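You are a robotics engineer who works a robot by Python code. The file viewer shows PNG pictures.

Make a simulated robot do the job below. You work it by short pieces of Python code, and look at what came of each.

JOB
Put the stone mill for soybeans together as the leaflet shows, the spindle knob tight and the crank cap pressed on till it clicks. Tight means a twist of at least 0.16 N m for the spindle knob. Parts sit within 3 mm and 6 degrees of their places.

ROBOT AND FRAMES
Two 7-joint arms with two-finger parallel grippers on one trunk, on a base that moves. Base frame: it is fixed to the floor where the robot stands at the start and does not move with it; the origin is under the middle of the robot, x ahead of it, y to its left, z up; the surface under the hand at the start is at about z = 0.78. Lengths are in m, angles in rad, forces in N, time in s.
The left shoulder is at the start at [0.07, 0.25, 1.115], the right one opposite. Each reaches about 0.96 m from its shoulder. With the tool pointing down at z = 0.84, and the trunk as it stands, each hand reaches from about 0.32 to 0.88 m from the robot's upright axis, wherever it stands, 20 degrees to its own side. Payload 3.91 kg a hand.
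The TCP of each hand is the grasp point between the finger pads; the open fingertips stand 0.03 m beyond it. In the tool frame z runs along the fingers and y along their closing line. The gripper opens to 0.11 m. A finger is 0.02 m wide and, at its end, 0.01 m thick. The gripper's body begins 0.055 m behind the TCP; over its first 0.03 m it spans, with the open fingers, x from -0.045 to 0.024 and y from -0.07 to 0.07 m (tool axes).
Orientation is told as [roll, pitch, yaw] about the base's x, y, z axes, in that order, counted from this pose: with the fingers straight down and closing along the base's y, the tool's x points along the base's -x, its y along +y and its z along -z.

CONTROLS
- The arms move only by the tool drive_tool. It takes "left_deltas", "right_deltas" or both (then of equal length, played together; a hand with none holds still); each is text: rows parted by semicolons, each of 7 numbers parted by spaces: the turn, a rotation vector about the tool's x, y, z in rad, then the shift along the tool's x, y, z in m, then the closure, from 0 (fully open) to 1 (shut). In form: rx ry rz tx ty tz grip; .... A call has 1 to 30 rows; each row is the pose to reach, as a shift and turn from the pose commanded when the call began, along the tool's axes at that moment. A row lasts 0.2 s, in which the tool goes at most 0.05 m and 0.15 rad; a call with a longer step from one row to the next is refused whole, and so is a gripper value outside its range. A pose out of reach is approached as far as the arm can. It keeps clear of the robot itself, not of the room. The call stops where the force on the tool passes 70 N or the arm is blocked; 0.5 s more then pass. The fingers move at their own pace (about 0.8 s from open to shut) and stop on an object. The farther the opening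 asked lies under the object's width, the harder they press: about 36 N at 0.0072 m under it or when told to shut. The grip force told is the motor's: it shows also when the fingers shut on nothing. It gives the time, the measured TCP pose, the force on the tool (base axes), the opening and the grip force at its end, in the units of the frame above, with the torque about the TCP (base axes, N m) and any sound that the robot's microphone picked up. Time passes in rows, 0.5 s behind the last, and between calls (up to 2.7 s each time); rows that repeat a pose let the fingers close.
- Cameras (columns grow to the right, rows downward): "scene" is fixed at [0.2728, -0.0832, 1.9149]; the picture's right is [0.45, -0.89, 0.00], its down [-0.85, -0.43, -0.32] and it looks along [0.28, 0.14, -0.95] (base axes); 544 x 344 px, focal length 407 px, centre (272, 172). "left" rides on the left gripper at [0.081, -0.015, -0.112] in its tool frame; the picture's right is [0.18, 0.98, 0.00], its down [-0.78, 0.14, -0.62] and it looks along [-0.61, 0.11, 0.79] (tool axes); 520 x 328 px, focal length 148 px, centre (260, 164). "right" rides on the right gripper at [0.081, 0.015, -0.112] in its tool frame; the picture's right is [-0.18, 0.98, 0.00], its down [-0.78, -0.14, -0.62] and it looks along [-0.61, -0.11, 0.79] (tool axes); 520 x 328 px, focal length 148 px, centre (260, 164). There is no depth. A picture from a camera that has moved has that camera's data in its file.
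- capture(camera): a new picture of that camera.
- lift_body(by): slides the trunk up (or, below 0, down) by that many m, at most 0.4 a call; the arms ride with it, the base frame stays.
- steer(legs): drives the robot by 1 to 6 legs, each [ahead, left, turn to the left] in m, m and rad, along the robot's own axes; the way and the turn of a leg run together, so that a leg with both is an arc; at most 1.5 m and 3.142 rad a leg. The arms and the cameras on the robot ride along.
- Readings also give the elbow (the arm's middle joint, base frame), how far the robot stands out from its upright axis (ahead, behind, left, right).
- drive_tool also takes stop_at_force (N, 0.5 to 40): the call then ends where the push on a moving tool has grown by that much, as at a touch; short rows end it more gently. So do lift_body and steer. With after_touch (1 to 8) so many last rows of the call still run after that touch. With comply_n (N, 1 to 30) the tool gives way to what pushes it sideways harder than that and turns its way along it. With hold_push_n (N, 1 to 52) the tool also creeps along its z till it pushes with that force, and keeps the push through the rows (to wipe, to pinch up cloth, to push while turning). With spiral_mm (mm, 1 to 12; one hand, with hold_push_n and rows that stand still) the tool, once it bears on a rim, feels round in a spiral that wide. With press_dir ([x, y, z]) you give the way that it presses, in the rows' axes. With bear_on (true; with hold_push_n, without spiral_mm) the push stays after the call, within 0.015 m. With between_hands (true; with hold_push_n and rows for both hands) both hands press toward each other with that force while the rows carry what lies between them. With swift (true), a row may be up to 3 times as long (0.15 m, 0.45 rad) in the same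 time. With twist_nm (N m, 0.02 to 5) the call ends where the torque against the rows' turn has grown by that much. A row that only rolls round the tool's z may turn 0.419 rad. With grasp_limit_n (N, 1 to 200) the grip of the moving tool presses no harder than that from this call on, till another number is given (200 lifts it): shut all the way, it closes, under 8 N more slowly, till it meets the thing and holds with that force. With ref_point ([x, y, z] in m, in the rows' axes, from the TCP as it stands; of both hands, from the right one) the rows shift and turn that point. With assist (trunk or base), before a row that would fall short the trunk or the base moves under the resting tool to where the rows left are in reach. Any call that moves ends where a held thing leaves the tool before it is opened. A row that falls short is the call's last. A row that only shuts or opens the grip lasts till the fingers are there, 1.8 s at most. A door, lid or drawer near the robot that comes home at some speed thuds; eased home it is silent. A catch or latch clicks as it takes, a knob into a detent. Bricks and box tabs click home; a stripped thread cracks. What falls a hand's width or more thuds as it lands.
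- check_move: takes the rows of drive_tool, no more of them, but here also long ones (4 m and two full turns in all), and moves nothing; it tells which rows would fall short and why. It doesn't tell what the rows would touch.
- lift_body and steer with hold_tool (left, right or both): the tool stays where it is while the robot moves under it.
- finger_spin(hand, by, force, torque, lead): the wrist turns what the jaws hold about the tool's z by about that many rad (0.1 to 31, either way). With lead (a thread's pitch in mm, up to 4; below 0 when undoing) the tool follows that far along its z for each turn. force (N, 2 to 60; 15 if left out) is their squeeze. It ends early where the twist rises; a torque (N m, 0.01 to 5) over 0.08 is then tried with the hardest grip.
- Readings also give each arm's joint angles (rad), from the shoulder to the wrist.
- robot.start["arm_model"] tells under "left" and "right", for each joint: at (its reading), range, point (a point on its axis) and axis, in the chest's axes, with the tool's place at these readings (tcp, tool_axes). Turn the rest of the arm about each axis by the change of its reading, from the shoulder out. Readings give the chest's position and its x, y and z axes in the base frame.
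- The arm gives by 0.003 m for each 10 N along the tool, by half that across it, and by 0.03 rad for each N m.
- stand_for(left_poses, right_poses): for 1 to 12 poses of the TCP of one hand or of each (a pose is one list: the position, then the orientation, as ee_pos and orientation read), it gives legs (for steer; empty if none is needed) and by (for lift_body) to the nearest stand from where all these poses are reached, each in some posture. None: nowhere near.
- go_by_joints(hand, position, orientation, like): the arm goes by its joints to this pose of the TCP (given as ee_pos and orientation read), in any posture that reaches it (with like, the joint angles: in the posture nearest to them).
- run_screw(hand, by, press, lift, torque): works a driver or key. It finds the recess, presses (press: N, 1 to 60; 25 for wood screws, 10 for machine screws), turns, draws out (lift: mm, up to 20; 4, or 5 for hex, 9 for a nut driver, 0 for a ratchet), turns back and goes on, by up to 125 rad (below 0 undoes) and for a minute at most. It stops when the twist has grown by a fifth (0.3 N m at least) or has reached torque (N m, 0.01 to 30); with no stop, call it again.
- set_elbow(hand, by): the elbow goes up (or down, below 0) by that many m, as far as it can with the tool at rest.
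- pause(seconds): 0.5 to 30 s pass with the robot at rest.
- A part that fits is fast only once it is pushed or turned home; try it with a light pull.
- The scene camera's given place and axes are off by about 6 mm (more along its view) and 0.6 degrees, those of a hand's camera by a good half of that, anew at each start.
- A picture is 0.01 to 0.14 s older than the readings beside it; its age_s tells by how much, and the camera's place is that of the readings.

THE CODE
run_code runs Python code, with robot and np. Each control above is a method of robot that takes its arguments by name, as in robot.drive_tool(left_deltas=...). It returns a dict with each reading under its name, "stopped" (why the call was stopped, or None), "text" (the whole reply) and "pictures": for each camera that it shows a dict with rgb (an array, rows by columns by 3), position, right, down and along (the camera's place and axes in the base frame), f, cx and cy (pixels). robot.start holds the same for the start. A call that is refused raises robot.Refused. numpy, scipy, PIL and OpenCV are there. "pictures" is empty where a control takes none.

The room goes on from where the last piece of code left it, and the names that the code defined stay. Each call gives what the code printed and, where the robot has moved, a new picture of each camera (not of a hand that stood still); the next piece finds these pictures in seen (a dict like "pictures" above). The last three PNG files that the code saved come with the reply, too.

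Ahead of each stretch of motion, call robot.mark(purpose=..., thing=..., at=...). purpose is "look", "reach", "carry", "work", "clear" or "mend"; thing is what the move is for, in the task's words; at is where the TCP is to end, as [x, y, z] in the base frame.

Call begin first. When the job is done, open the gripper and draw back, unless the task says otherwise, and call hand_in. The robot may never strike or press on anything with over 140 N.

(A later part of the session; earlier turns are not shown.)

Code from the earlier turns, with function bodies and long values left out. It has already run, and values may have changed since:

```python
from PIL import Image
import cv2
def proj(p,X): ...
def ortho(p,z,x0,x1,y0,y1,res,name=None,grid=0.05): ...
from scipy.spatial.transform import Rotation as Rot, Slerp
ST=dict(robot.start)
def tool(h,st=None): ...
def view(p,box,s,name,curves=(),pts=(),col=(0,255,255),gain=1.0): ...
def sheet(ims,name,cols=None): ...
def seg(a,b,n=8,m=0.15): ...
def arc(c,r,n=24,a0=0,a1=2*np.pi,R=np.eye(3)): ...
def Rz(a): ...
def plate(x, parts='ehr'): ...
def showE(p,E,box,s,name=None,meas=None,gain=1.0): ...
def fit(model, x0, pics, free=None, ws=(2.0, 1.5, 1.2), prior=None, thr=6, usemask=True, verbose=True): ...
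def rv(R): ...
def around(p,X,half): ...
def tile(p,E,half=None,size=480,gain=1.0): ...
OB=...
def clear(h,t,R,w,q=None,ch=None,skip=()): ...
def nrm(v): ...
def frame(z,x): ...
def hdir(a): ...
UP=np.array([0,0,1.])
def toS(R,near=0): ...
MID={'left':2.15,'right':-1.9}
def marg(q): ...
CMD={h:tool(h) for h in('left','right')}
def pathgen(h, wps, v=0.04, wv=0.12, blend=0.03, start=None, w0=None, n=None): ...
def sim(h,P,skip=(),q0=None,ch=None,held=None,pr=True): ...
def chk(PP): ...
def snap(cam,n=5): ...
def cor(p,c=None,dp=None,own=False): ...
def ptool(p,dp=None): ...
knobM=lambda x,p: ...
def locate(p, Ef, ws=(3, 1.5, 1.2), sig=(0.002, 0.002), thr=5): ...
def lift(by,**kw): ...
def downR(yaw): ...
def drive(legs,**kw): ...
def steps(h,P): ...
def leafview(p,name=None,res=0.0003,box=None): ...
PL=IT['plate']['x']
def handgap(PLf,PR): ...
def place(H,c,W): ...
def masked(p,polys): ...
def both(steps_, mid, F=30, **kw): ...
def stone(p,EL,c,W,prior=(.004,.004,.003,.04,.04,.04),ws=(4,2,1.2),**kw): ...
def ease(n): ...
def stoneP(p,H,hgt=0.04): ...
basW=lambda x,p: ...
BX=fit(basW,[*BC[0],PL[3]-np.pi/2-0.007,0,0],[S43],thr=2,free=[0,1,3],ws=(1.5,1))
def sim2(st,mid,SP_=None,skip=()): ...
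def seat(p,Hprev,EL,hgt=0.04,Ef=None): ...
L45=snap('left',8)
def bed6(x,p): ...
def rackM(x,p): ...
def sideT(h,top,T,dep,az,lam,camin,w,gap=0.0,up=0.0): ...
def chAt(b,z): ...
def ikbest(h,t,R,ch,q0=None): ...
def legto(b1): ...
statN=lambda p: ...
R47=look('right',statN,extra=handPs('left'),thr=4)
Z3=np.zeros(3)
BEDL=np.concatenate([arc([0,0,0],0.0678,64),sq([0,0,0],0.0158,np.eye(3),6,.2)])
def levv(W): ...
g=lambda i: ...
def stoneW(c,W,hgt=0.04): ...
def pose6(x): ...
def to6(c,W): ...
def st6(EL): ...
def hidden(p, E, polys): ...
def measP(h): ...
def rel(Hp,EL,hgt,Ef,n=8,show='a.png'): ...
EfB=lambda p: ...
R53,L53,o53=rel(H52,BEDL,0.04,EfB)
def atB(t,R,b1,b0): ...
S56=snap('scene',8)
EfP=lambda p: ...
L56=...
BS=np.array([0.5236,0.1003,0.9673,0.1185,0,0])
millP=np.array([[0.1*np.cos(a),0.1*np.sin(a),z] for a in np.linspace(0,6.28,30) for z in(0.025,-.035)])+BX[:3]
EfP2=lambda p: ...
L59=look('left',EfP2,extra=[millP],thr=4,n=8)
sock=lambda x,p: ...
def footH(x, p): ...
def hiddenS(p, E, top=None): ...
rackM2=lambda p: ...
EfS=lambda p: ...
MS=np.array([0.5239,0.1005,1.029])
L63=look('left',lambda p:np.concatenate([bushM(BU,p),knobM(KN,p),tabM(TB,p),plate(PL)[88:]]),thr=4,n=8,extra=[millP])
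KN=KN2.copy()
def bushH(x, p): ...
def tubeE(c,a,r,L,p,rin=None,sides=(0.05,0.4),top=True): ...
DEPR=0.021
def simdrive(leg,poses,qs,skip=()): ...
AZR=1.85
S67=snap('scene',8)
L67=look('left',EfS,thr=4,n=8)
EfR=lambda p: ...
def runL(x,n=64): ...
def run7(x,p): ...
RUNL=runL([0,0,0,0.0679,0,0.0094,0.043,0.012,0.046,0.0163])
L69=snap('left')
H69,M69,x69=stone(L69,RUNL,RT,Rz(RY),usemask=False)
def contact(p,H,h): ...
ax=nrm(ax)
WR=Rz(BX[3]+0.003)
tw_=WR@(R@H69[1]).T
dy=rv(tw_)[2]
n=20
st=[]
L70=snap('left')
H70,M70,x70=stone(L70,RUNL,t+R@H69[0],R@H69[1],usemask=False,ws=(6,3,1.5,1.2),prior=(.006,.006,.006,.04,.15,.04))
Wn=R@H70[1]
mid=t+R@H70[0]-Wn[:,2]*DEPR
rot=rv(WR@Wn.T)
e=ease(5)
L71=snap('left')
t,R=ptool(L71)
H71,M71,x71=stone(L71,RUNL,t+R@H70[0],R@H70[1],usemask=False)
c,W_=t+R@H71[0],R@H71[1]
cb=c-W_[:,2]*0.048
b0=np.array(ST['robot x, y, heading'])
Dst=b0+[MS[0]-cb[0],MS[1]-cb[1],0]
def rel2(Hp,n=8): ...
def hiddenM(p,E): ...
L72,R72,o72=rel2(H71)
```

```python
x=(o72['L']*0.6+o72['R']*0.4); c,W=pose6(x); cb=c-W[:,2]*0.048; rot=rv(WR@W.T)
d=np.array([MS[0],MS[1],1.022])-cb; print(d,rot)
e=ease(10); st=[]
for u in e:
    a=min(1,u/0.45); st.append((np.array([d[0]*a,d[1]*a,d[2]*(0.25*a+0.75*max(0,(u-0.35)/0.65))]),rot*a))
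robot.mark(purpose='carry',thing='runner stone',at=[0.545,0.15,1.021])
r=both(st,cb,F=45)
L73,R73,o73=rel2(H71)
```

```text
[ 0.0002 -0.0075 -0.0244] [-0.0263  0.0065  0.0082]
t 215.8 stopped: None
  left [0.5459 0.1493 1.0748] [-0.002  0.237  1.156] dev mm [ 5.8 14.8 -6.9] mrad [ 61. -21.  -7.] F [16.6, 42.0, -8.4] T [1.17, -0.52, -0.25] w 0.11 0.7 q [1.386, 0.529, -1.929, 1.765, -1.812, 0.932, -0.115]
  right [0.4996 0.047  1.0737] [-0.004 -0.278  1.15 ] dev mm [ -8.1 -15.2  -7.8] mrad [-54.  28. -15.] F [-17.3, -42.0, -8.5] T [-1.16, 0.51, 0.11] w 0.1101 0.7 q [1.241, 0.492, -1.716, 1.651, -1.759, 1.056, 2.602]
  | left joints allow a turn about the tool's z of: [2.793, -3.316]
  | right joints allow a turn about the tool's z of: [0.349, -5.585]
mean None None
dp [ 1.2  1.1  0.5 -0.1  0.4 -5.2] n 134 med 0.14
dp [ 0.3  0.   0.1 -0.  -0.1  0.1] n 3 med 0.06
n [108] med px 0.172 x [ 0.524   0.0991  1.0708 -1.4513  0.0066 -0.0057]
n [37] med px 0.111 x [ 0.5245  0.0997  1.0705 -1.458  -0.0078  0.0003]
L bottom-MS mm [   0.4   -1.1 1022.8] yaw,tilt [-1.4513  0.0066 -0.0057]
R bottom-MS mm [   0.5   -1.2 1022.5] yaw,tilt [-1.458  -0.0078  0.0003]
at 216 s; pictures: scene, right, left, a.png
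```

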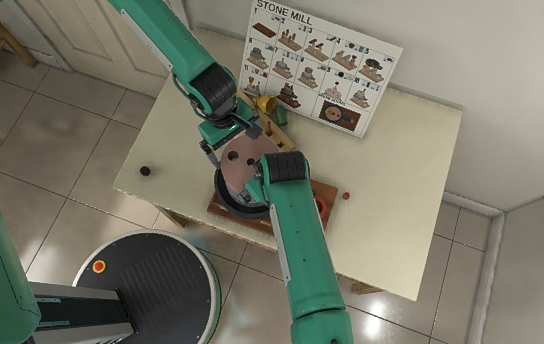

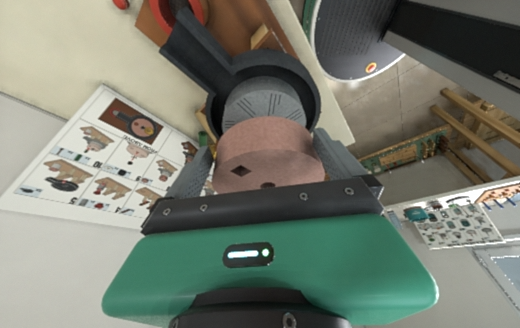

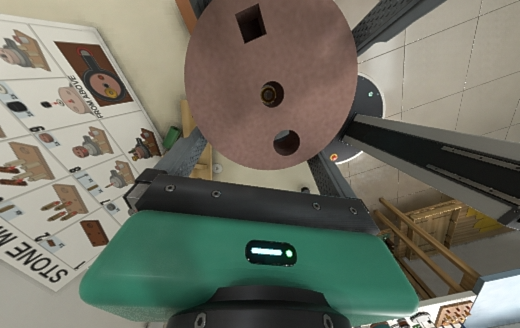

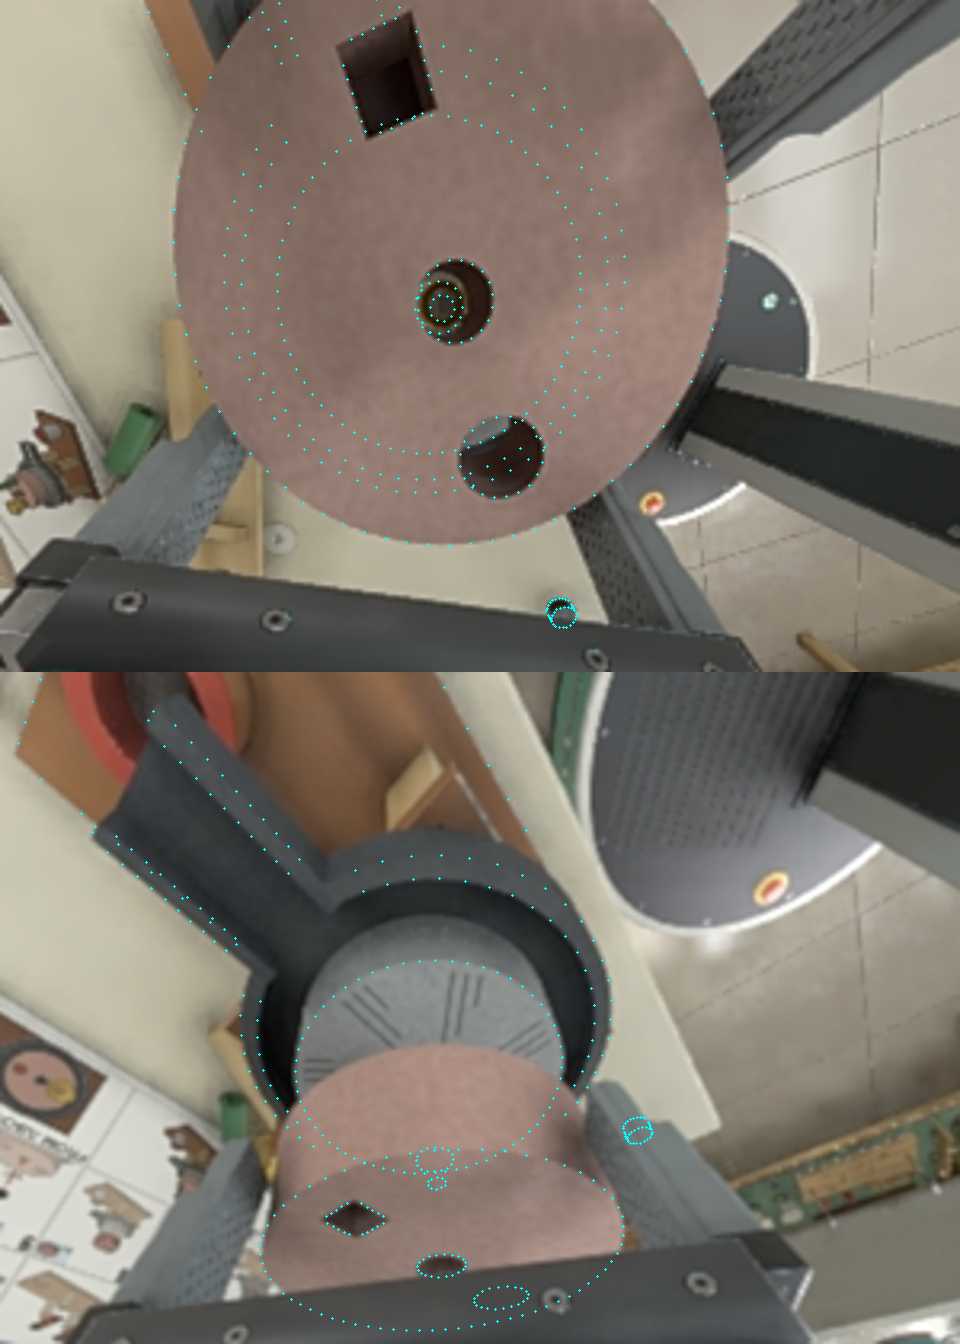

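```python
L73b=snap('left',16); L73b['dp']=L73['dp'].copy(); L73b['tools']=L73['tools']; L73b['p0']=L73['p0']; L73b['R0']=L73['R0']
c,W=pose6(o73['L']); cb=c-W[:,2]*0.048
ring=lambda x,p:np.concatenate([arc([x[0],x[1],1.0153],x[2],24),arc([x[0],x[1],1.0153],x[3],16)])
xr_=fit(ring,[*MS[:2],0.0085,0.0047],[L73b],free=[0,1],usemask=False,thr=2,ws=(1.2,1.0))
xh_=fit(lambda x,p:arc([x[0],x[1],cb[2]],x[2],24),[*cb[:2],0.0094],[L73b],usemask=False,thr=2,ws=(1.0,0.8))
print(cb)
a=showE(L73b,np.concatenate([ring([*MS[:2],0.0085,0.0047],L73b)]),(252,74,292,114),18,gain=2.2); b_=showE(L73b,arc(cb,0.0094,30),(252,74,292,114),18,gain=2.2); sheet([a,b_],'a.png')
```

```text
n [30] med px 0.462 x [0.5228 0.1007 0.0085 0.0047]
n [17] med px 0.085 x [0.5239 0.0993 0.0098]
[0.5243 0.0994 1.0228]
at 216 s; pictures: a.png
```

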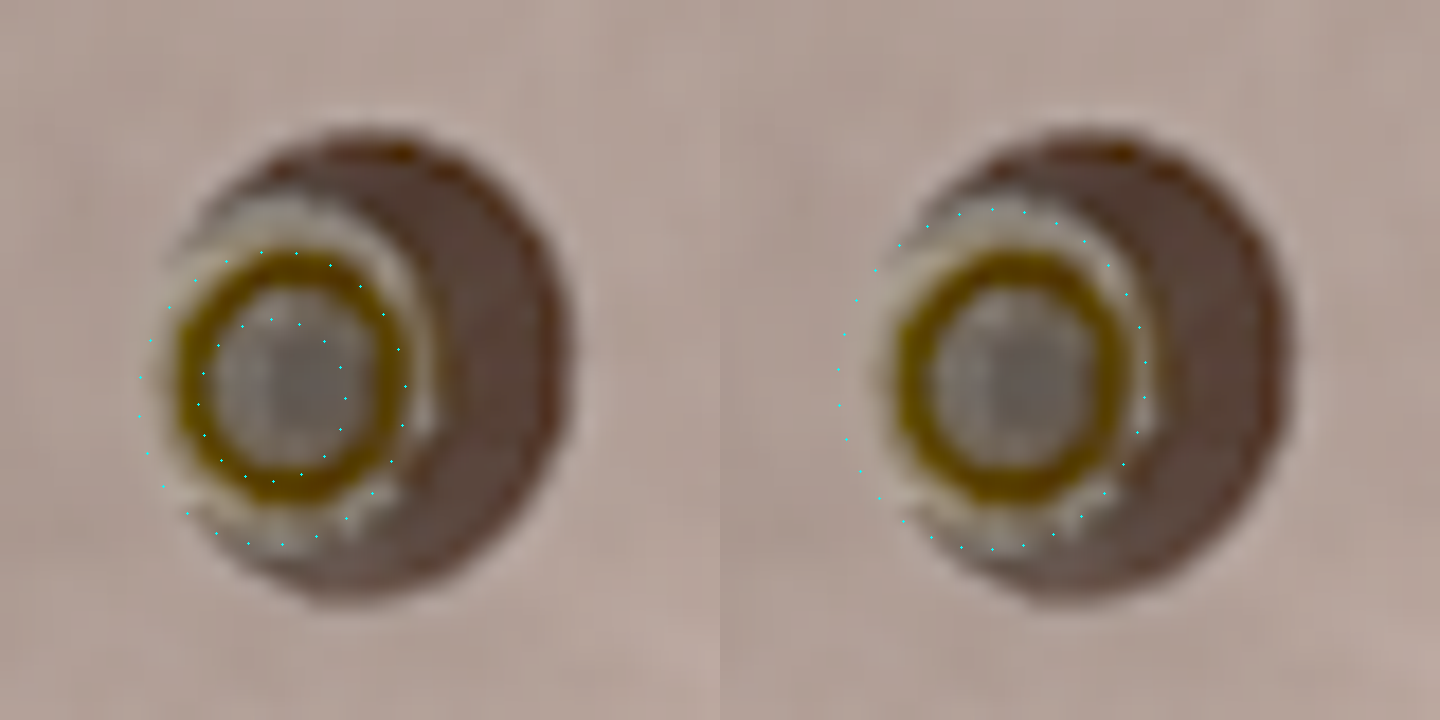

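```python
d=np.array([-0.0009,0.0011,-0.003]); r=both([(d*u,Z3) for u in (0.5,1,1)],cb,F=45)
r=lift(-0.0565,stop_at_force=12)
L74,R74,o74=rel2(H71)
```

```text
t 216.6 stopped: None
  left [0.5457 0.1512 1.0717] [-0.003  0.238  1.158] dev mm [ 6.5 15.6 -7. ] mrad [ 60. -21.  -5.] F [17.0, 40.3, -8.4] T [1.2, -0.54, -0.18] w 0.11 0.7 q [1.381, 0.529, -1.93, 1.765, -1.82, 0.929, -0.11]
  right [0.4993 0.0488 1.0711] [-0.004 -0.278  1.15 ] dev mm [ -7.5 -14.5  -7.4] mrad [-54.  28. -15.] F [-16.1, -41.6, -8.2] T [-1.19, 0.57, 0.05] w 0.1101 0.9 q [1.236, 0.49, -1.717, 1.651, -1.765, 1.052, 2.602]
  | left joints allow a turn about the tool's z of: [2.967, -3.316]
  | right joints allow a turn about the tool's z of: [0.349, -5.585]
mean None None
t 220.6 stopped: None
  left [0.5452 0.15   1.018 ] [-0.001  0.238  1.158] dev mm [ 6.  14.4 -4.2] mrad [ 61. -19.  -5.] F [19.2, 43.0, -0.7] T [1.26, -0.43, -0.24] w 0.11 1.1 q [1.381, 0.529, -1.929, 1.759, -1.81, 0.929, -0.12]
  right [0.4994 0.0489 1.0196] [-0.004 -0.282  1.152] dev mm [ -7.4 -14.4  -2.4] mrad [-50.  26. -13.] F [-17.9, -42.4, 0.1] T [-1.08, 0.7, 0.13] w 0.1101 0.8 q [1.236, 0.49, -1.714, 1.644, -1.756, 1.054, 2.595]
[0.0623, 0.3733, 1.4309]
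dp [ 2.1  0.1  0.3 -0.5  2.2 -4.7] n 91 med 0.11
dp [ 0.4  0.   0.1 -0.  -0.1  0.1] n 1 med 0.02
n [108] med px 0.174 x [ 0.5235  0.1     1.0141 -1.4512 -0.0015 -0.0007]
n [37] med px 0.077 x [ 0.5242  0.101   1.0141 -1.4512 -0.0111  0.009 ]
L bottom-MS mm [ -0.3  -0.6 966.1] yaw,tilt [-1.4512 -0.0015 -0.0007]
R bottom-MS mm [ -0.1   0.  966.1] yaw,tilt [-1.4512 -0.0111  0.009 ]
at 221 s; pictures: scene, right, left, a.png
```

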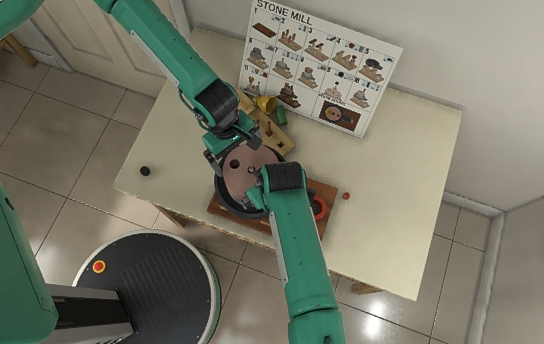

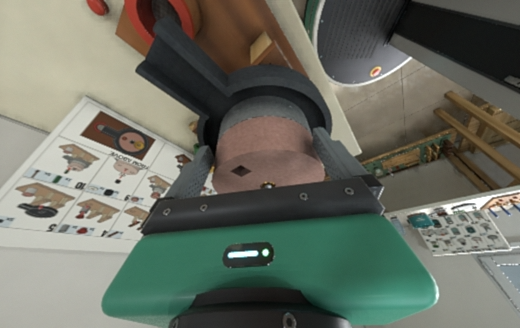

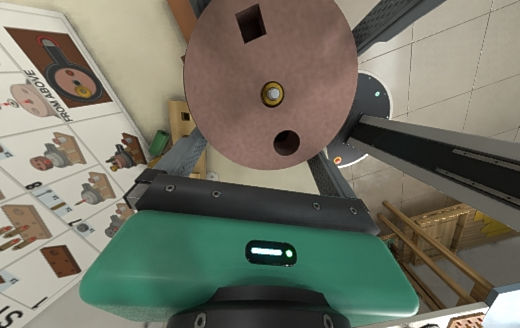

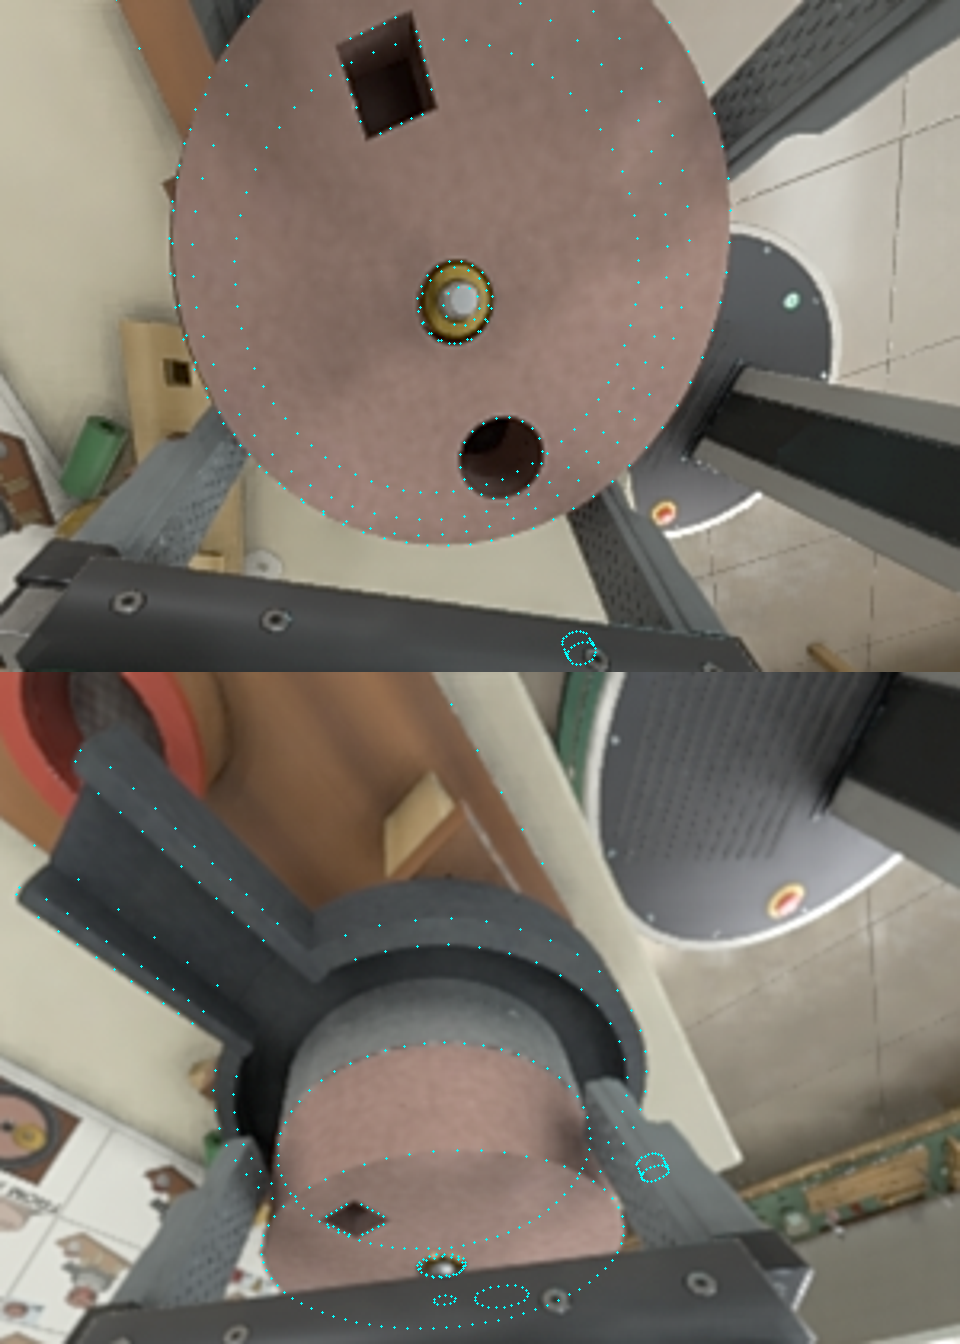

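```python
RS=np.array([0.5238,0.1003,1.0142,-1.451,0,0]); TOP=1.0142
OB['runner']=('c',RS[:2].copy(),0.068,0.9675,1.0145)
X=np.array([0.79,0.19,0.80]); ims=[]
for nm in 'L45 L56 L67 R47 L59 L53 S56 L65'.split():
    p=globals()[nm]; q=cor(p); dist=(X-q['position'])@q['along']; half=max(14,0.085*q['f']/dist)
    ims.append(view(q,around(p,X,half),400/(2*half),None,gain=1.2)); print(nm,np.round(q['position'],3))
sheet(ims,'a.png',4)
leafview(L45,'b.png') if False else None
```

```text
L45 [0.766 0.336 1.133]
L56 [0.771 0.114 1.212]
L67 [ 0.466 -0.069  1.214]
R47 [0.679 0.345 1.004]
L59 [0.775 0.126 1.033]
L53 [0.581 0.251 1.097]
S56 [ 0.272 -0.083  1.928]
L65 [0.598 0.065 1.202]
at 221 s; pictures: a.png
```

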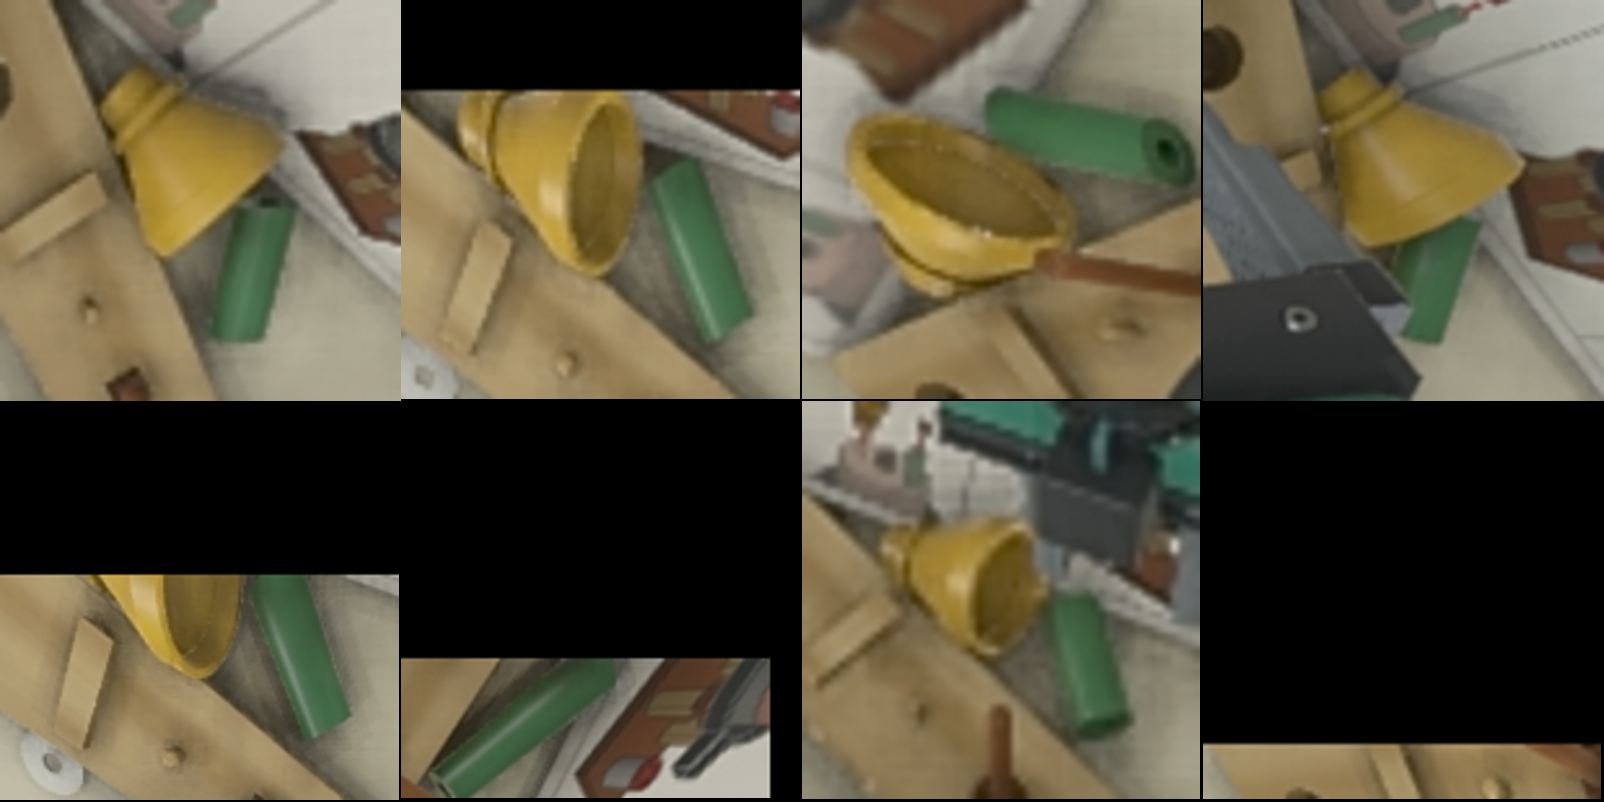

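```python
def revE(c,a,prof,p,circles=(),n=6):
    # silhouette of a body of revolution: prof = list of ((s0,r0),(s1,r1)); circles = (s,r,which) with which: 1 near half, -1 far half, 0 all
    eye=cor(p)['position']; d=eye-c; u=nrm(d-a*(d@a)); F=np.stack([u,np.cross(a,u),a],1); D=d@u; hh=d@a; E=[]
    for (s0,r0),(s1,r1) in prof:
        k=(r1-r0)/(s1-s0); cs=np.clip((r0+k*(hh-s0))/D,-.999,.999); b=np.arccos(cs)
        for s_ in(1,-1):
            o=F@[np.cos(b),s_*np.sin(b),0]; E.append(seg(c+a*s0+o*r0,c+a*s1+o*r1,n,.12))
    for s,r_,wh in circles:
        E.append(arc(c+a*s,r_,20,R=F) if wh==0 else arc(c+a*s,r_,10,-1.2+(wh<0)*np.pi,1.2+(wh<0)*np.pi,F))
    return np.concatenate(E)
def slvM(x,p):
    c=np.array(x[:3]); a=hdir(x[3]); L=x[5]; hh=(cor(p)['position']-c)@a
    return revE(c,a,[((-L/2,x[4]),(L/2,x[4]))],p,[(-L/2,x[4],0 if hh<-0.05 else 1),(L/2,x[4],0 if hh>0.05 else 1)],n=8) if abs(abs(hh)-0.05)>0.004 else revE(c,a,[((-L/2,x[4]),(L/2,x[4]))],p,[(-L/2,x[4],1),(L/2,x[4],1)],n=8)
for p in (L45,L56,L67,R47,L59,L53): masked(p,[])
SL=fit(slvM,[0.783,0.145,0.7928,0.85,0.0125,0.056],[L45,L56,L67,L59,L53,S56],ws=(4,2,1.2),thr=5)
def hopA(x): return -(hdir(x[3])*np.cos(x[4])-UP*np.sin(x[4]))   # from spigot to mouth
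def hopL(x,p):
    c=np.array(x[:3]); a=hopA(x); hh=(cor(p)['position']-c)@a   # c: centre of the mouth
    Rr,b0,rc,sc,rs,Lh,cr,ct=x[5:13]
    prof=[((-b0,Rr),(0,Rr)),((-sc,rc),(-b0,Rr)),((-Lh,rs),(-sc-ct,rs))]
    cir=[(0,Rr,0 if hh>0 else 1),(-Lh,rs,1),(-sc-ct,cr,1)] if hh<0.03 else [(0,Rr,0),(0,Rr-0.0036,0)]
    return revE(c,a,prof,p,cir)
x0=[0.795,0.183,0.8085,1.5,0.25,0.0287,0.008,0.014,0.046,0.0115,0.066,0.0155,0.004]
HO=fit(hopL,x0,[L45,L56,L67,R47,S56],free=[0,1,2,3,4],ws=(5,3,2),thr=6)
HO=fit(hopL,HO,[L45,L56,L67,R47,S56],ws=(2.5,1.5,1.2),thr=6,prior=[.01,.01,.01,.1,.1,.001,.003,.002,.004,.001,.005,.002,.002])
sheet([tile(p,np.concatenate([hopL(HO,p),slvM(SL,p)]),size=520,gain=1.2) for p in (L45,L56,L67,R47,S56,L59)],'a.png',3)
```

```text
n [43, 33, 45, 26, 31, 46] med px 0.323 x [0.7844 0.1447 0.7922 0.7072 0.0124 0.0584]
n [64, 52, 74, 53, 72] med px 0.546 x [0.7934 0.1873 0.8095 1.4744 0.3081 0.0287 0.008  0.014  0.046  0.0115 0.066  0.0155 0.004 ]
n [65, 49, 68, 55, 72] med px 0.291 x [0.7932 0.1875 0.809  1.473  0.3085 0.0291 0.0127 0.0129 0.0445 0.0118 0.0621 0.0102 0.0041]
at 221 s; pictures: a.png
```

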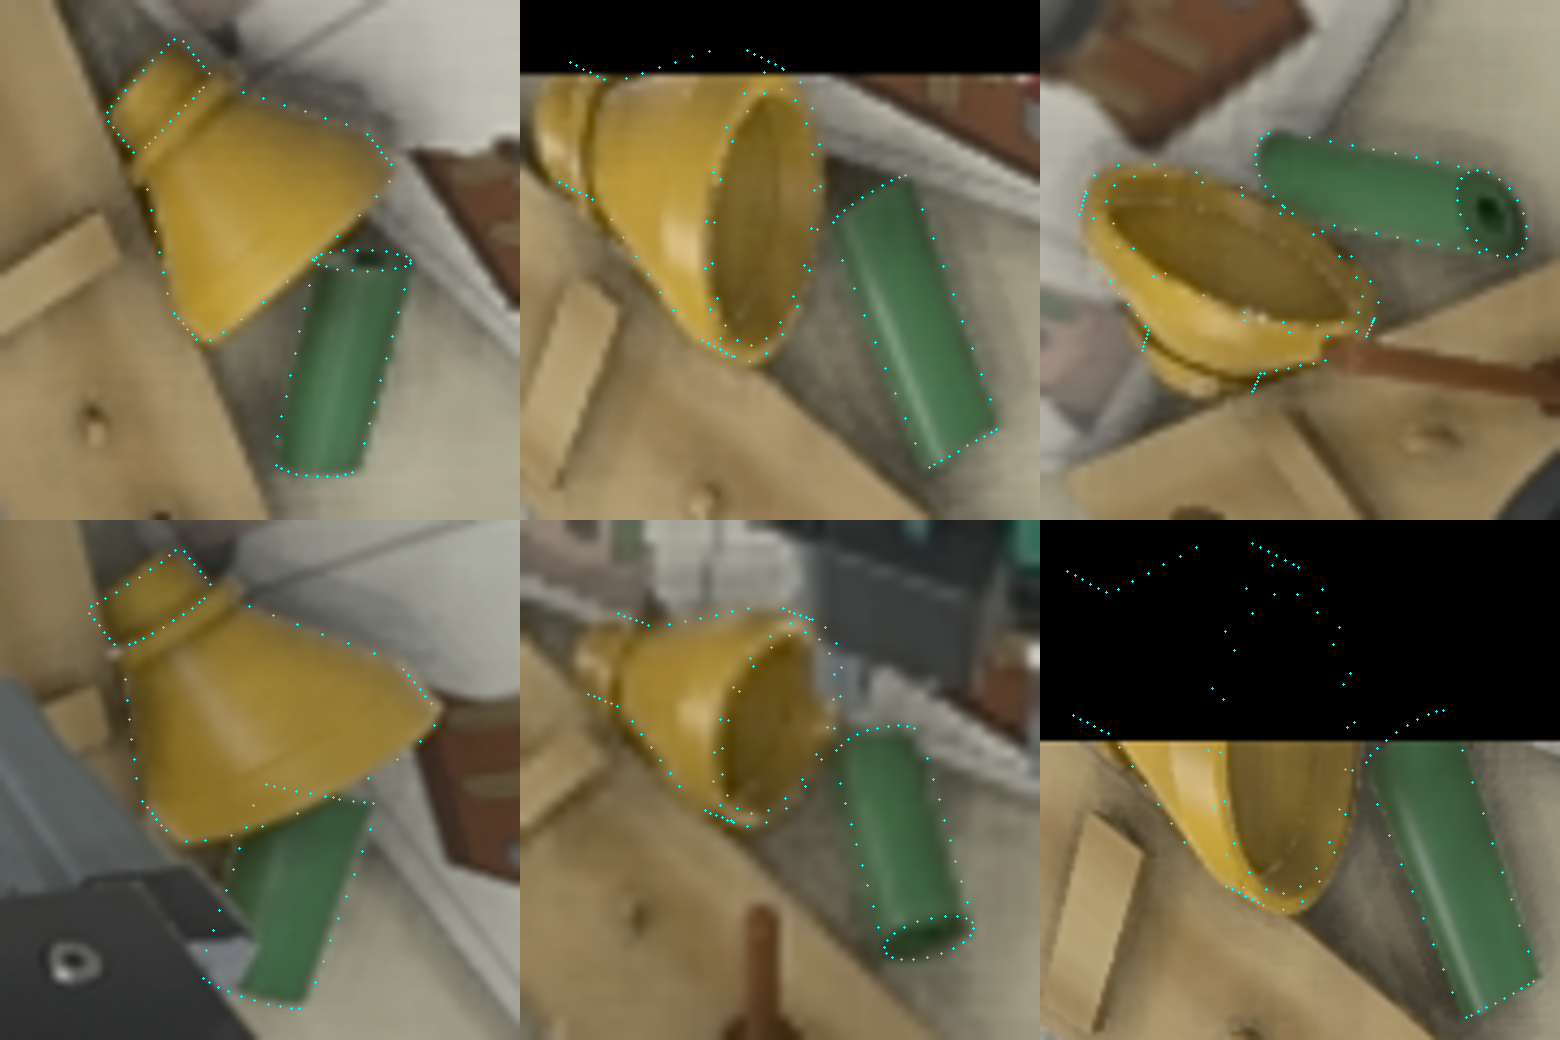

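```python
def leafM(x,p):
    # bottom-left corner x,y ; yaw of bottom edge ; lean
    e1=hdir(x[2]); n_=hdir(x[2]+np.pi/2); e2=n_*np.cos(x[3])+UP*np.sin(x[3]); o=np.array([x[0],x[1],x[4]]); Wd,Ht=0.4211,0.3014
    K=[o,o+e1*Wd,o+e1*Wd+e2*Ht,o+e2*Ht]
    return np.concatenate([seg(K[i],K[(i+1)%4],20,.04) for i in range(4)])
LF=fit(leafM,[0.803,0.312,-1.50,1.056,0.783],[S56,S67,L45,L56],ws=(6,3,1.5),thr=5,prior=[.02,.02,.1,.1,.003])
sheet([showE(S67,leafM(LF,S67),(220,0,420,160),4),showE(L45,leafM(LF,L45),(260,0,520,200),3.2)],'a.png')
e1=hdir(LF[2]); e2=hdir(LF[2]+np.pi/2)*np.cos(LF[3])+UP*np.sin(LF[3])
OB['leaf']=('b',np.array([LF[0],LF[1],LF[4]])+e1*0.2105+e2*0.1507,np.stack([e1,e2,np.cross(e1,e2)],1),np.array([0.4211,0.3014,0.008]))
```

```text
n [65, 74, 34, 24] med px 0.203 x [ 0.8065  0.3144 -1.5143  1.0557  0.7837]
at 221 s; pictures: a.png
```

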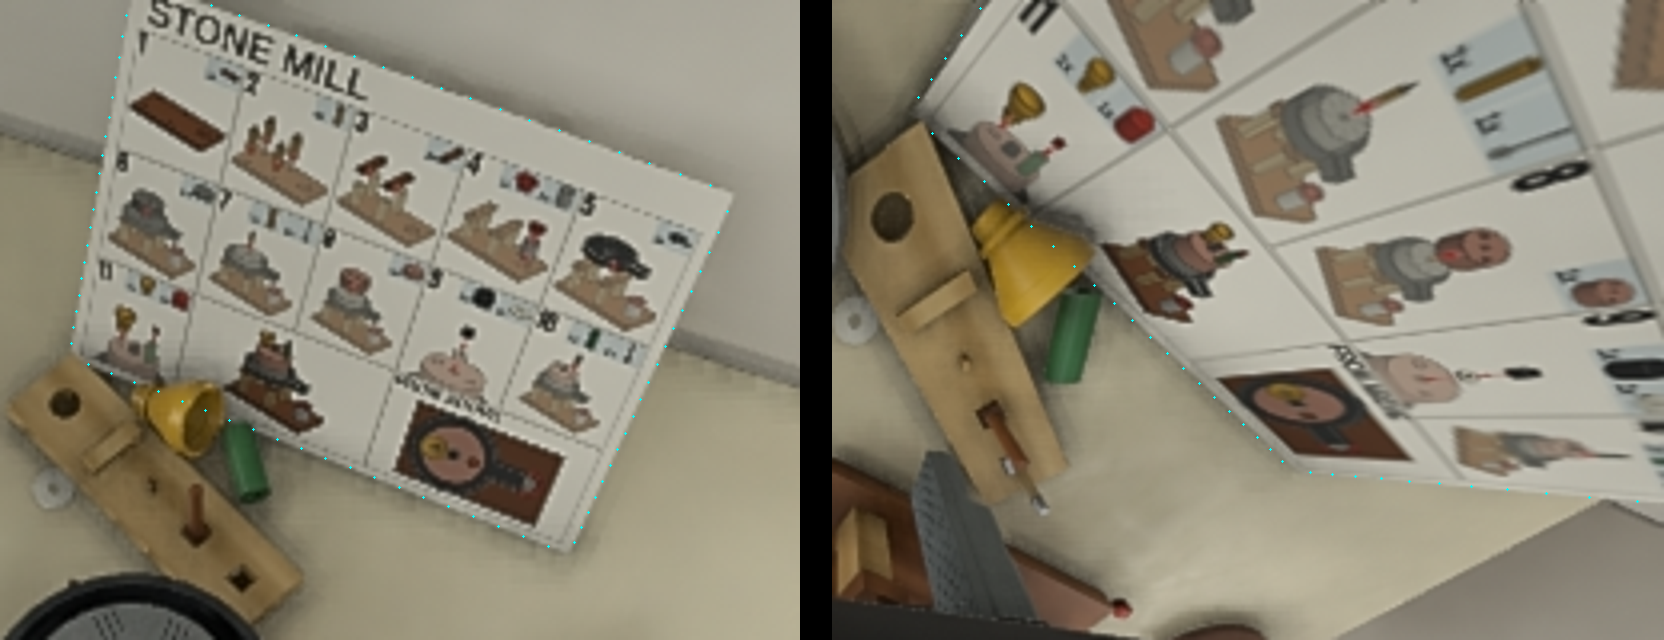

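```python
OB['green']=('b',SL[:3].copy(),Rz(SL[3]),np.array([0.0584,0.025,0.025]))
aH=hopA(HO); FH=frame(aH,[-1,0,0])
OB['hopper']=('b',HO[:3]-aH*0.031,FH,np.array([0.058,0.058,0.062]))
SOCK=RS[:3]+hdir(RS[3])*0.046; FEED=RS[:3]-hdir(RS[3])*0.043
RK0=np.array([0.672,0.197,0.117])
def sleeve_pick(lam,near=True,roll=0):
    a=hdir(SL[3]); z=a*np.sin(lam)-UP*np.cos(lam); R=frame(z,-a if near else a); R=Rot.from_rotvec(a*roll).as_matrix()@R
    tip=SL[:3]-a*0.008+UP*(0.0025+0.01*np.sin(lam)-0.0122); return tip-R[:,2]*0.03,R
def sleeve_put(tp,Rp,az,dz=0):
    a=hdir(SL[3]); Wl=frame(-a,UP); H_=(Rp.T@(SL[:3]+a*0.0292-tp),Rp.T@Wl)   # bottom centre; z up the sleeve; x = former up
    return place(H_,SOCK+UP*(0.003+dz),Rz(az))
def hop_pick(roll,cone=0.45,dep=0.02):
    u=nrm(UP-aH*(aH@UP)); u=Rot.from_rotvec(aH*roll).as_matrix()@u; z=-(aH*np.cos(cone)+u*np.sin(cone)); R=frame(z,[-1,0,0])
    wall=HO[:3]+u*0.0275-aH*0.006; return wall+z*dep-z*0.03,R,u
def hop_put(tp,Rp,u,az,dz=0):
    Wl=frame(aH,u); H_=(Rp.T@(HO[:3]-aH*0.0621-tp),Rp.T@Wl); return place(H_,FEED+UP*(dz-0.012),Rz(az))
sv=dict(OB)
for E_ in ([0.12,0.0,0.1],[0.14,0.03,0.15]):
  for z in (1.22,1.3):
    ch=chAt(E_,z); print('E',E_,z)
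    def T(nm,h,t,R,w,skip=()):
        q,e=ikbest(h,t,R,ch); print('  ',nm,round(e,3),marg(q),np.round(q,2),np.round(t,3),clear(h,t,R,w,q,ch,skip+('table',)))
    T('washer','left',np.array([0.7015,0.2704,0.811]),downR(2.8),0.045,('washer',))
    T('knob','left',np.array([*KN[:2],0.815]),downR(3.0),0.04,('knob',))
    T('top','left',np.array([*MS[:2],1.048]),downR(3.0),0.04,('mspin',))
    T('crank','right',np.array([0.712,0.152,0.86]),downR(-3.0),0.025,('crank',))
    T('crank put','right',SOCK+UP*0.06,downR(-2.53),0.025)
    OB['rack']=('b',np.array([*RK0[:2],0.79]),Rz(RK0[2]),np.array([0.07,0.263,0.02])); OB.pop('rib'); OB.pop('crank'); OB['pin']=('c',SOCK[:2],0.005,1.0,1.09)
    for lam in (0.5,0.65):
        for near in (True,False):
            tp,Rp=sleeve_pick(lam,near); T('sleeve %.2f %d'%(lam,near),'right',tp,Rp,0.04,('green',))
    tp,Rp=sleeve_pick(0.55,True)
    for az in (-1.45,-2.0,-2.6): T('sleeve put %.2f'%az,'right',*sleeve_put(tp,Rp,az),0.025,('pin',))
    OB['pin']=('c',SOCK[:2],0.0125,1.0,1.09)
    for roll in (0,0.3,-0.3):
        tp,Rp,u=hop_pick(roll); T('hopper %.1f'%roll,'right',tp,Rp,0.025,('hopper','green'))
    tp,Rp,u=hop_pick(0.0)
    for az in (1.5,0.5,2.5): T('hopper put %.1f'%az,'right',*hop_put(tp,Rp,u,az),0.025)
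    OB.clear(); OB.update(sv)
```

```text
.0143, 'rim0')}
   sleeve 0.65 1 0.0 0.36 [ 1.19  0.17 -1.94  1.27 -2.5   0.62 -2.05] [0.765 0.128 0.812] {'fing': (0.0131, 'leaf'), 'body': (-0.0013, 'post1-1'), 'arm': (-0.0042, 'rim22')}
   sleeve 0.65 0 0.0 0.32 [ 1.03  0.21 -1.68  1.27 -2.54  0.72  0.87] [0.765 0.128 0.812] {'fing': (0.0131, 'leaf'), 'body': (0.0258, 'rim23'), 'arm': (-0.0058, 'rim23')}
   sleeve put -1.45 0.0 0.29 [ 1.28  0.82 -1.65  2.22 -1.59  0.47 -0.37] [0.532 0.034 1.07 ] {'fing': (0.0314, 'runner'), 'body': (0.0833, 'runner'), 'arm': (0.1706, 'runner')}
   sleeve put -2.00 0.0 0.07 [ 0.71  0.72 -1.19  2.45 -2.64  0.97  0.55] [0.521 0.035 1.07 ] {'fing': (0.0314, 'runner'), 'body': (0.0778, 'runner'), 'arm': (0.1645, 'runner')}
   sleeve put -2.60 0.0 0.03 [ 2.16 -0.27 -2.49  2.49 -2.81  1.4   2.8 ] [0.511 0.044 1.07 ] {'fing': (0.0244, 'mspin'), 'body': (0.0625, 'runner'), 'arm': (0.1555, 'runner')}
   hopper 0.0 0.0 0.4 [ 1.    0.06 -1.42  0.84 -1.41  0.66 -2.6 ] [0.794 0.194 0.84 ] {'fing': (0.012, 'leaf'), 'body': (0.0085, 'leaf'), 'arm': (0.0574, 'leaf')}
   hopper 0.3 0.0 0.52 [ 1.06  0.12 -1.65  1.   -1.5   0.41 -2.31] [0.784 0.195 0.839] {'fing': (0.0169, 'leaf'), 'body': (0.0242, 'leaf'), 'arm': (0.0638, 'rim23')}
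   hopper -0.3 0.0 0.15 [ 0.98 -0.04 -1.24  0.62 -1.34  0.88 -2.85] [0.803 0.193 0.839] {'fing': (0.0061, 'leaf'), 'body': (-0.0032, 'leaf'), 'arm': (0.0288, 'leaf')}
   hopper put 1.5 0.0 0.16 [ 1.71 -0.24 -1.87  1.5  -1.27  1.69 -1.36] [0.521 0.175 1.067] {'fing': (0.0202, 'runner'), 'body': (0.0951, 'pin'), 'arm': (0.1483, 'pin')}
   hopper put 0.5 0.0 0.36 [ 1.6  -0.04 -1.77  1.46 -1.12  1.59 -0.58] [0.547 0.158 1.067] {'fing': (0.0157, 'runner'), 'body': (0.0643, 'pin'), 'arm': (0.136, 'pin')}
   hopper put 2.5 0.0 0.18 [ 1.77 -0.22 -1.87  1.82 -1.63  1.61 -2.01] [0.493 0.162 1.067] {'fing': (0.0166, 'runner'), 'body': (0.084, 'pin'), 'arm': (0.1504, 'pin')}
E [0.14, 0.03, 0.15] 1.22
   washer 0.0 0.77 [ 1.32  0.57 -1.79  1.57 -1.79  1.22  0.58] [0.702 0.27  0.811] {'fing': (0.0064, 'rack'), 'body': (0.0488, 'leaf'), 'arm': (0.0857, 'railL')}
   knob 0.0 0.27 [ 1.11  1.3  -1.78  2.25 -2.11  1.16  0.78] [0.441 0.423 0.815] {'fing': (0.1824, 'plate'), 'body': (0.1704, 'plate'), 'arm': (0.1838, 'rim7')}
   top 0.0 0.35 [ 1.74  0.37 -1.69  2.16 -1.46  1.44  1.48] [0.524 0.1   1.048] {'fing': (0.0035, 'runner'), 'body': (0.0885, 'runner'), 'arm': (0.1715, 'runner')}
   crank 0.0 0.58 [ 1.4   0.17 -1.8   1.42 -1.7   1.3   1.29] [0.712 0.152 0.86 ] {'fing': (0.03, 'rack'), 'body': (0.05, 'rim0'), 'arm': (0.0626, 'runner')}
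   crank put 0.0 0.32 [ 1.81  0.43 -1.67  2.2  -1.39  1.44  1.28] [0.529 0.055 1.074] {'fing': (0.0187, 'mspin'), 'body': (0.0982, 'mspin'), 'arm': (0.1841, 'mspin')}
   sleeve 0.50 1 0.0 0.61 [ 1.38  0.32 -1.96  1.54 -2.22  0.8  -2.13] [0.767 0.13  0.814] {'fing': (0.0113, 'leaf'), 'body': (0.0041, 'railR'), 'arm': (0.0151, 'rim23')}
   sleeve 0.50 0 0.0 0.57 [ 1.22  0.36 -1.72  1.54 -2.29  0.94  0.87] [0.767 0.13  0.814] {'fing': (0.0113, 'leaf'), 'body': (0.0385, 'rim0'), 'arm': (0.0144, 'rim0')}
   sleeve 0.65 1 0.0 0.36 [ 1.3   0.38 -1.9   1.61 -2.5   0.78 -1.99] [0.765 0.128 0.812] {'fing': (0.0131, 'leaf'), 'body': (-0.0013, 'post1-1'), 'arm': (-0.0037, 'rim22')}
   sleeve 0.65 0 0.0 0.33 [ 1.1   0.42 -1.62  1.61 -2.53  0.9   0.92] [0.765 0.128 0.812] {'fing': (0.0131, 'leaf'), 'body': (0.0258, 'rim23'), 'arm': (-0.0055, 'rim23')}
   sleeve put -1.45 0.0 0.12 [ 1.42  1.01 -1.59  2.4  -1.48  0.53 -0.29] [0.532 0.034 1.07 ] {'fing': (0.0314, 'runner'), 'body': (0.0833, 'runner'), 'arm': (0.1709, 'runner')}
   sleeve put -2.00 0.082 0.01 [ 1.07  0.92 -1.3   2.5  -2.51  0.98  0.82] [0.521 0.035 1.07 ] {'fing': (0.0314, 'runner'), 'body': (0.0778, 'runner'), 'arm': (0.1405, 'runner')}
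   sleeve put -2.60 0.098 0.01 [ 1.83  0.36 -2.02  2.5  -2.71  1.66  2.08] [0.511 0.044 1.07 ] {'fing': (0.0244, 'mspin'), 'body': (0.0625, 'runner'), 'arm': (0.1034, 'runner')}
   hopper 0.0 0.0 0.72 [ 1.15  0.32 -1.58  1.27 -1.47  0.59 -2.25] [0.794 0.194 0.84 ] {'fing': (0.012, 'leaf'), 'body': (0.0085, 'leaf'), 'arm': (0.0544, 'leaf')}
   hopper 0.3 0.0 0.75 [ 1.21  0.35 -1.7   1.38 -1.78  0.43 -1.86] [0.784 0.195 0.839] {'fing': (0.0169, 'leaf'), 'body': (0.0242, 'leaf'), 'arm': (0.059, 'rim0')}
   hopper -0.3 0.0 0.5 [ 1.06  0.27 -1.37  1.13 -1.36  0.81 -2.5 ] [0.803 0.193 0.839] {'fing': (0.0061, 'leaf'), 'body': (-0.0032, 'leaf'), 'arm': (0.0243, 'leaf')}
   hopper put 1.5 0.0 0.28 [ 1.94 -0.12 -1.86  1.69 -1.07  1.64 -1.32] [0.521 0.175 1.067] {'fing': (0.0202, 'runner'), 'body': (0.0951, 'pin'), 'arm': (0.1529, 'pin')}
   hopper put 0.5 0.0 0.43 [ 1.78  0.1  -1.76  1.66 -0.96  1.58 -0.5 ] [0.547 0.158 1.067] {'fing': (0.0157, 'runner'), 'body': (0.0643, 'pin'), 'arm': (0.1371, 'pin')}
   hopper put 2.5 0.0 0.28 [ 2.02 -0.12 -1.82  1.98 -1.41  1.56 -1.97] [0.493 0.162 1.067] {'fing': (0.0166, 'runner'), 'body': (0.084, 'pin'), 'arm': (0.1546, 'pin')}
E [0.14, 0.03, 0.15] 1.3
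   washer 0.0 0.77 [ 1.18  0.51 -1.79  1.43 -1.87  1.13  0.53] [0.702 0.27  0.811] {'fing': (0.0064, 'rack'), 'body': (0.0488, 'leaf'), 'arm': (0.0857, 'railL')}
   knob 0.0 0.42 [ 0.94  1.2  -1.78  2.09 -2.23  1.04  0.81] [0.441 0.423 0.815] {'fing': (0.1824, 'plate'), 'body': (0.1704, 'plate'), 'arm': (0.1843, 'rim8')}
   top 0.0 0.37 [ 1.56  0.36 -1.75  2.15 -1.68  1.42  1.5 ] [0.524 0.1   1.048] {'fing': (0.0035, 'runner'), 'body': (0.0885, 'runner'), 'arm': (0.1715, 'runner')}
   crank 0.0 0.54 [ 1.27  0.14 -1.81  1.3  -1.79  1.23  1.24] [0.712 0.152 0.86 ] {'fing': (0.03, 'rack'), 'body': (0.05, 'rim0'), 'arm': (0.063, 'runner')}
   crank put 0.0 0.31 [ 1.63  0.42 -1.74  2.2  -1.61  1.42  1.31] [0.529 0.055 1.074] {'fing': (0.0187, 'mspin'), 'body': (0.0982, 'mspin'), 'arm': (0.184, 'mspin')}
   sleeve 0.50 1 0.0 0.55 [ 1.24  0.27 -1.98  1.38 -2.31  0.71 -2.13] [0.767 0.13  0.814] {'fing': (0.0113, 'leaf'), 'body': (0.0041, 'railR'), 'arm': (0.0151, 'rim23')}
   sleeve 0.50 0 0.0 0.48 [ 1.08  0.31 -1.71  1.38 -2.39  0.84  0.83] [0.767 0.13  0.814] {'fing': (0.0113, 'leaf'), 'body': (0.0385, 'rim0'), 'arm': (0.0143, 'rim0')}
   sleeve 0.65 1 0.0 0.25 [ 1.14  0.34 -1.88  1.44 -2.62  0.69 -2.  ] [0.765 0.128 0.812] {'fing': (0.0131, 'leaf'), 'body': (-0.0013, 'post1-1'), 'arm': (-0.0038, 'rim22')}
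   sleeve 0.65 0 0.0 0.24 [ 1.08  0.35 -1.78  1.44 -2.62  0.73  1.05] [0.765 0.128 0.812] {'fing': (0.0131, 'leaf'), 'body': (0.0258, 'rim23'), 'arm': (-0.0046, 'rim23')}
   sleeve put -1.45 0.0 0.18 [ 1.23  0.99 -1.64  2.33 -1.62  0.46 -0.38] [0.532 0.034 1.07 ] {'fing': (0.0314, 'runner'), 'body': (0.0833, 'runner'), 'arm': (0.1706, 'runner')}
   sleeve put -2.00 0.032 0.01 [ 0.54  0.85 -1.06  2.5  -2.67  0.96  0.52] [0.521 0.035 1.07 ] {'fing': (0.0314, 'runner'), 'body': (0.0778, 'runner'), 'arm': (0.1509, 'runner')}
   sleeve put -2.60 0.051 0.01 [ 2.06 -0.17 -2.52  2.5  -2.85  1.57  2.77] [0.511 0.044 1.07 ] {'fing': (0.0244, 'mspin'), 'body': (0.0625, 'runner'), 'arm': (0.1254, 'runner')}
   hopper 0.0 0.0 0.55 [ 1.01  0.25 -1.51  1.09 -1.44  0.58 -2.46] [0.794 0.194 0.84 ] {'fing': (0.012, 'leaf'), 'body': (0.0085, 'leaf'), 'arm': (0.0559, 'leaf')}
   hopper 0.3 0.0 0.68 [ 1.1   0.28 -1.74  1.21 -1.65  0.33 -2.07] [0.784 0.195 0.839] {'fing': (0.0169, 'leaf'), 'body': (0.0242, 'leaf'), 'arm': (0.0607, 'rim0')}
   hopper -0.3 0.0 0.3 [ 0.94  0.18 -1.3   0.93 -1.36  0.81 -2.7 ] [0.803 0.193 0.839] {'fing': (0.0061, 'leaf'), 'body': (-0.0032, 'leaf'), 'arm': (0.0266, 'leaf')}
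   hopper put 1.5 0.0 0.27 [ 1.74 -0.13 -1.89  1.68 -1.25  1.64 -1.26] [0.521 0.175 1.067] {'fing': (0.0202, 'runner'), 'body': (0.0951, 'pin'), 'arm': (0.1555, 'pin')}
   hopper put 0.5 0.0 0.45 [ 1.6   0.1  -1.76  1.65 -1.14  1.56 -0.48] [0.547 0.158 1.067] {'fing': (0.0157, 'runner'), 'body': (0.0643, 'pin'), 'arm': (0.1401, 'pin')}
   hopper put 2.5 0.0 0.25 [ 1.81 -0.15 -1.9   1.97 -1.6   1.58 -1.9 ] [0.493 0.162 1.067] {'fing': (0.0166, 'runner'), 'body': (0.084, 'pin'), 'arm': (0.1545, 'pin')}
at 221 s; pictures: none, as the robot has not moved
```

```python
Est=np.array([0.125,0.02,0.13]); b=np.array(ST['robot x, y, heading']); DZ=1.25-ST['chest position'][2]; print(DZ)
ax=tool('left')[0]-tool('right')[0]; ax[2]=0; ax=nrm(ax)
P0={}
for h,sg,dz in(('left',1,-0.002),('right',-1,0)):
    t,R=CMD[h]; P0[h]=[(t+sg*ax*a+UP*b_,R,0.11) for a,b_ in((0.005,dz*.4),(0.012,dz),(0.021,dz),(0.033,0.008))]
YW=2.80; TW=np.array([0.7015,0.2704,0.8105])
tl,Rl=atB(TW+UP*(0.06-DZ),downR(YW),Est,b); tr_,Rr_=atB(np.array([0.68,-0.10,0.99-DZ]),downR(-3.0),Est,b); print(tl,tr_,toS(Rl,2),toS(Rr_,-3.6))
n=13; s0=toS(CMD['right'][1],-5.1); print(s0)
MID0=dict(MID); MID['right']=-3.5
PP={'left':P0['left']+pathgen('left',[(P0['left'][-1][0]+ax*0.02+UP*0.03,None,0.11),(tl,Rl,0.046)],start=P0['left'][-1][:2],w0=0.11,n=n,blend=0.03),
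    'right':P0['right']+pathgen('right',[(P0['right'][-1][0]-ax*0.02+UP*0.03,None,0.11),(tr_,Rr_,0.04)],start=P0['right'][-1][:2],w0=0.11,n=n,blend=0.03)}
MID.update(MID0); qq={}
for h in PP: qq[h]=sim(h,PP[h][3:])[-1]; print(steps(h,PP[h]),np.round(qq[h],2))
print(handgap(PP['left'],PP['right'])); chk(PP)
print(legto(Est)); simdrive(legto(Est)[0],{h:PP[h][-1] for h in PP},qq)
```

```text
-0.18090000000000006
[0.6611 0.2029 1.0514] [ 0.4098 -0.0701  1.1709] [0.    0.    2.114] [ 0.     0.    -3.686]
[ 0.3081 -0.1407 -5.1181]
left rows 14 ikerr 0.000 margin 0.68 {'fing': (0.0077, 'runner', 0), 'body': (0.071, 'runner', 0), 'arm': (0.154, 'runner', 0)}
(np.float64(0.0223), np.float64(0.094)) [ 1.31  0.62 -1.69  1.58 -1.79  1.31  0.54]
right rows 14 ikerr 0.000 margin 0.5 {'fing': (0.0083, 'runner', 0), 'body': (0.0715, 'runner', 0), 'arm': (0.1545, 'runner', 0)}
(np.float64(0.0299), np.float64(0.136)) [ 1.5   0.78 -1.68  1.93 -1.67  1.45  1.14]
0.013
check: every row is in reach
[[0.14476826429979012, -0.3383879033572615, 0.686]]
{('left', 'fing'): (0.0701, 'runner', np.float64(0.0)), ('left', 'body'): (0.1026, 'runner', np.float64(0.0)), ('left', 'arm'): (0.1913, 'runner', np.float64(0.0)), ('right', 'fing'): (0.1627, 'runner', np.float64(0.21)), ('right', 'body'): (0.2242, 'runner', np.float64(0.29)), ('right', 'arm'): (0.2966, 'wall', np.float64(1.0))}
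at 221 s; pictures: scene
```

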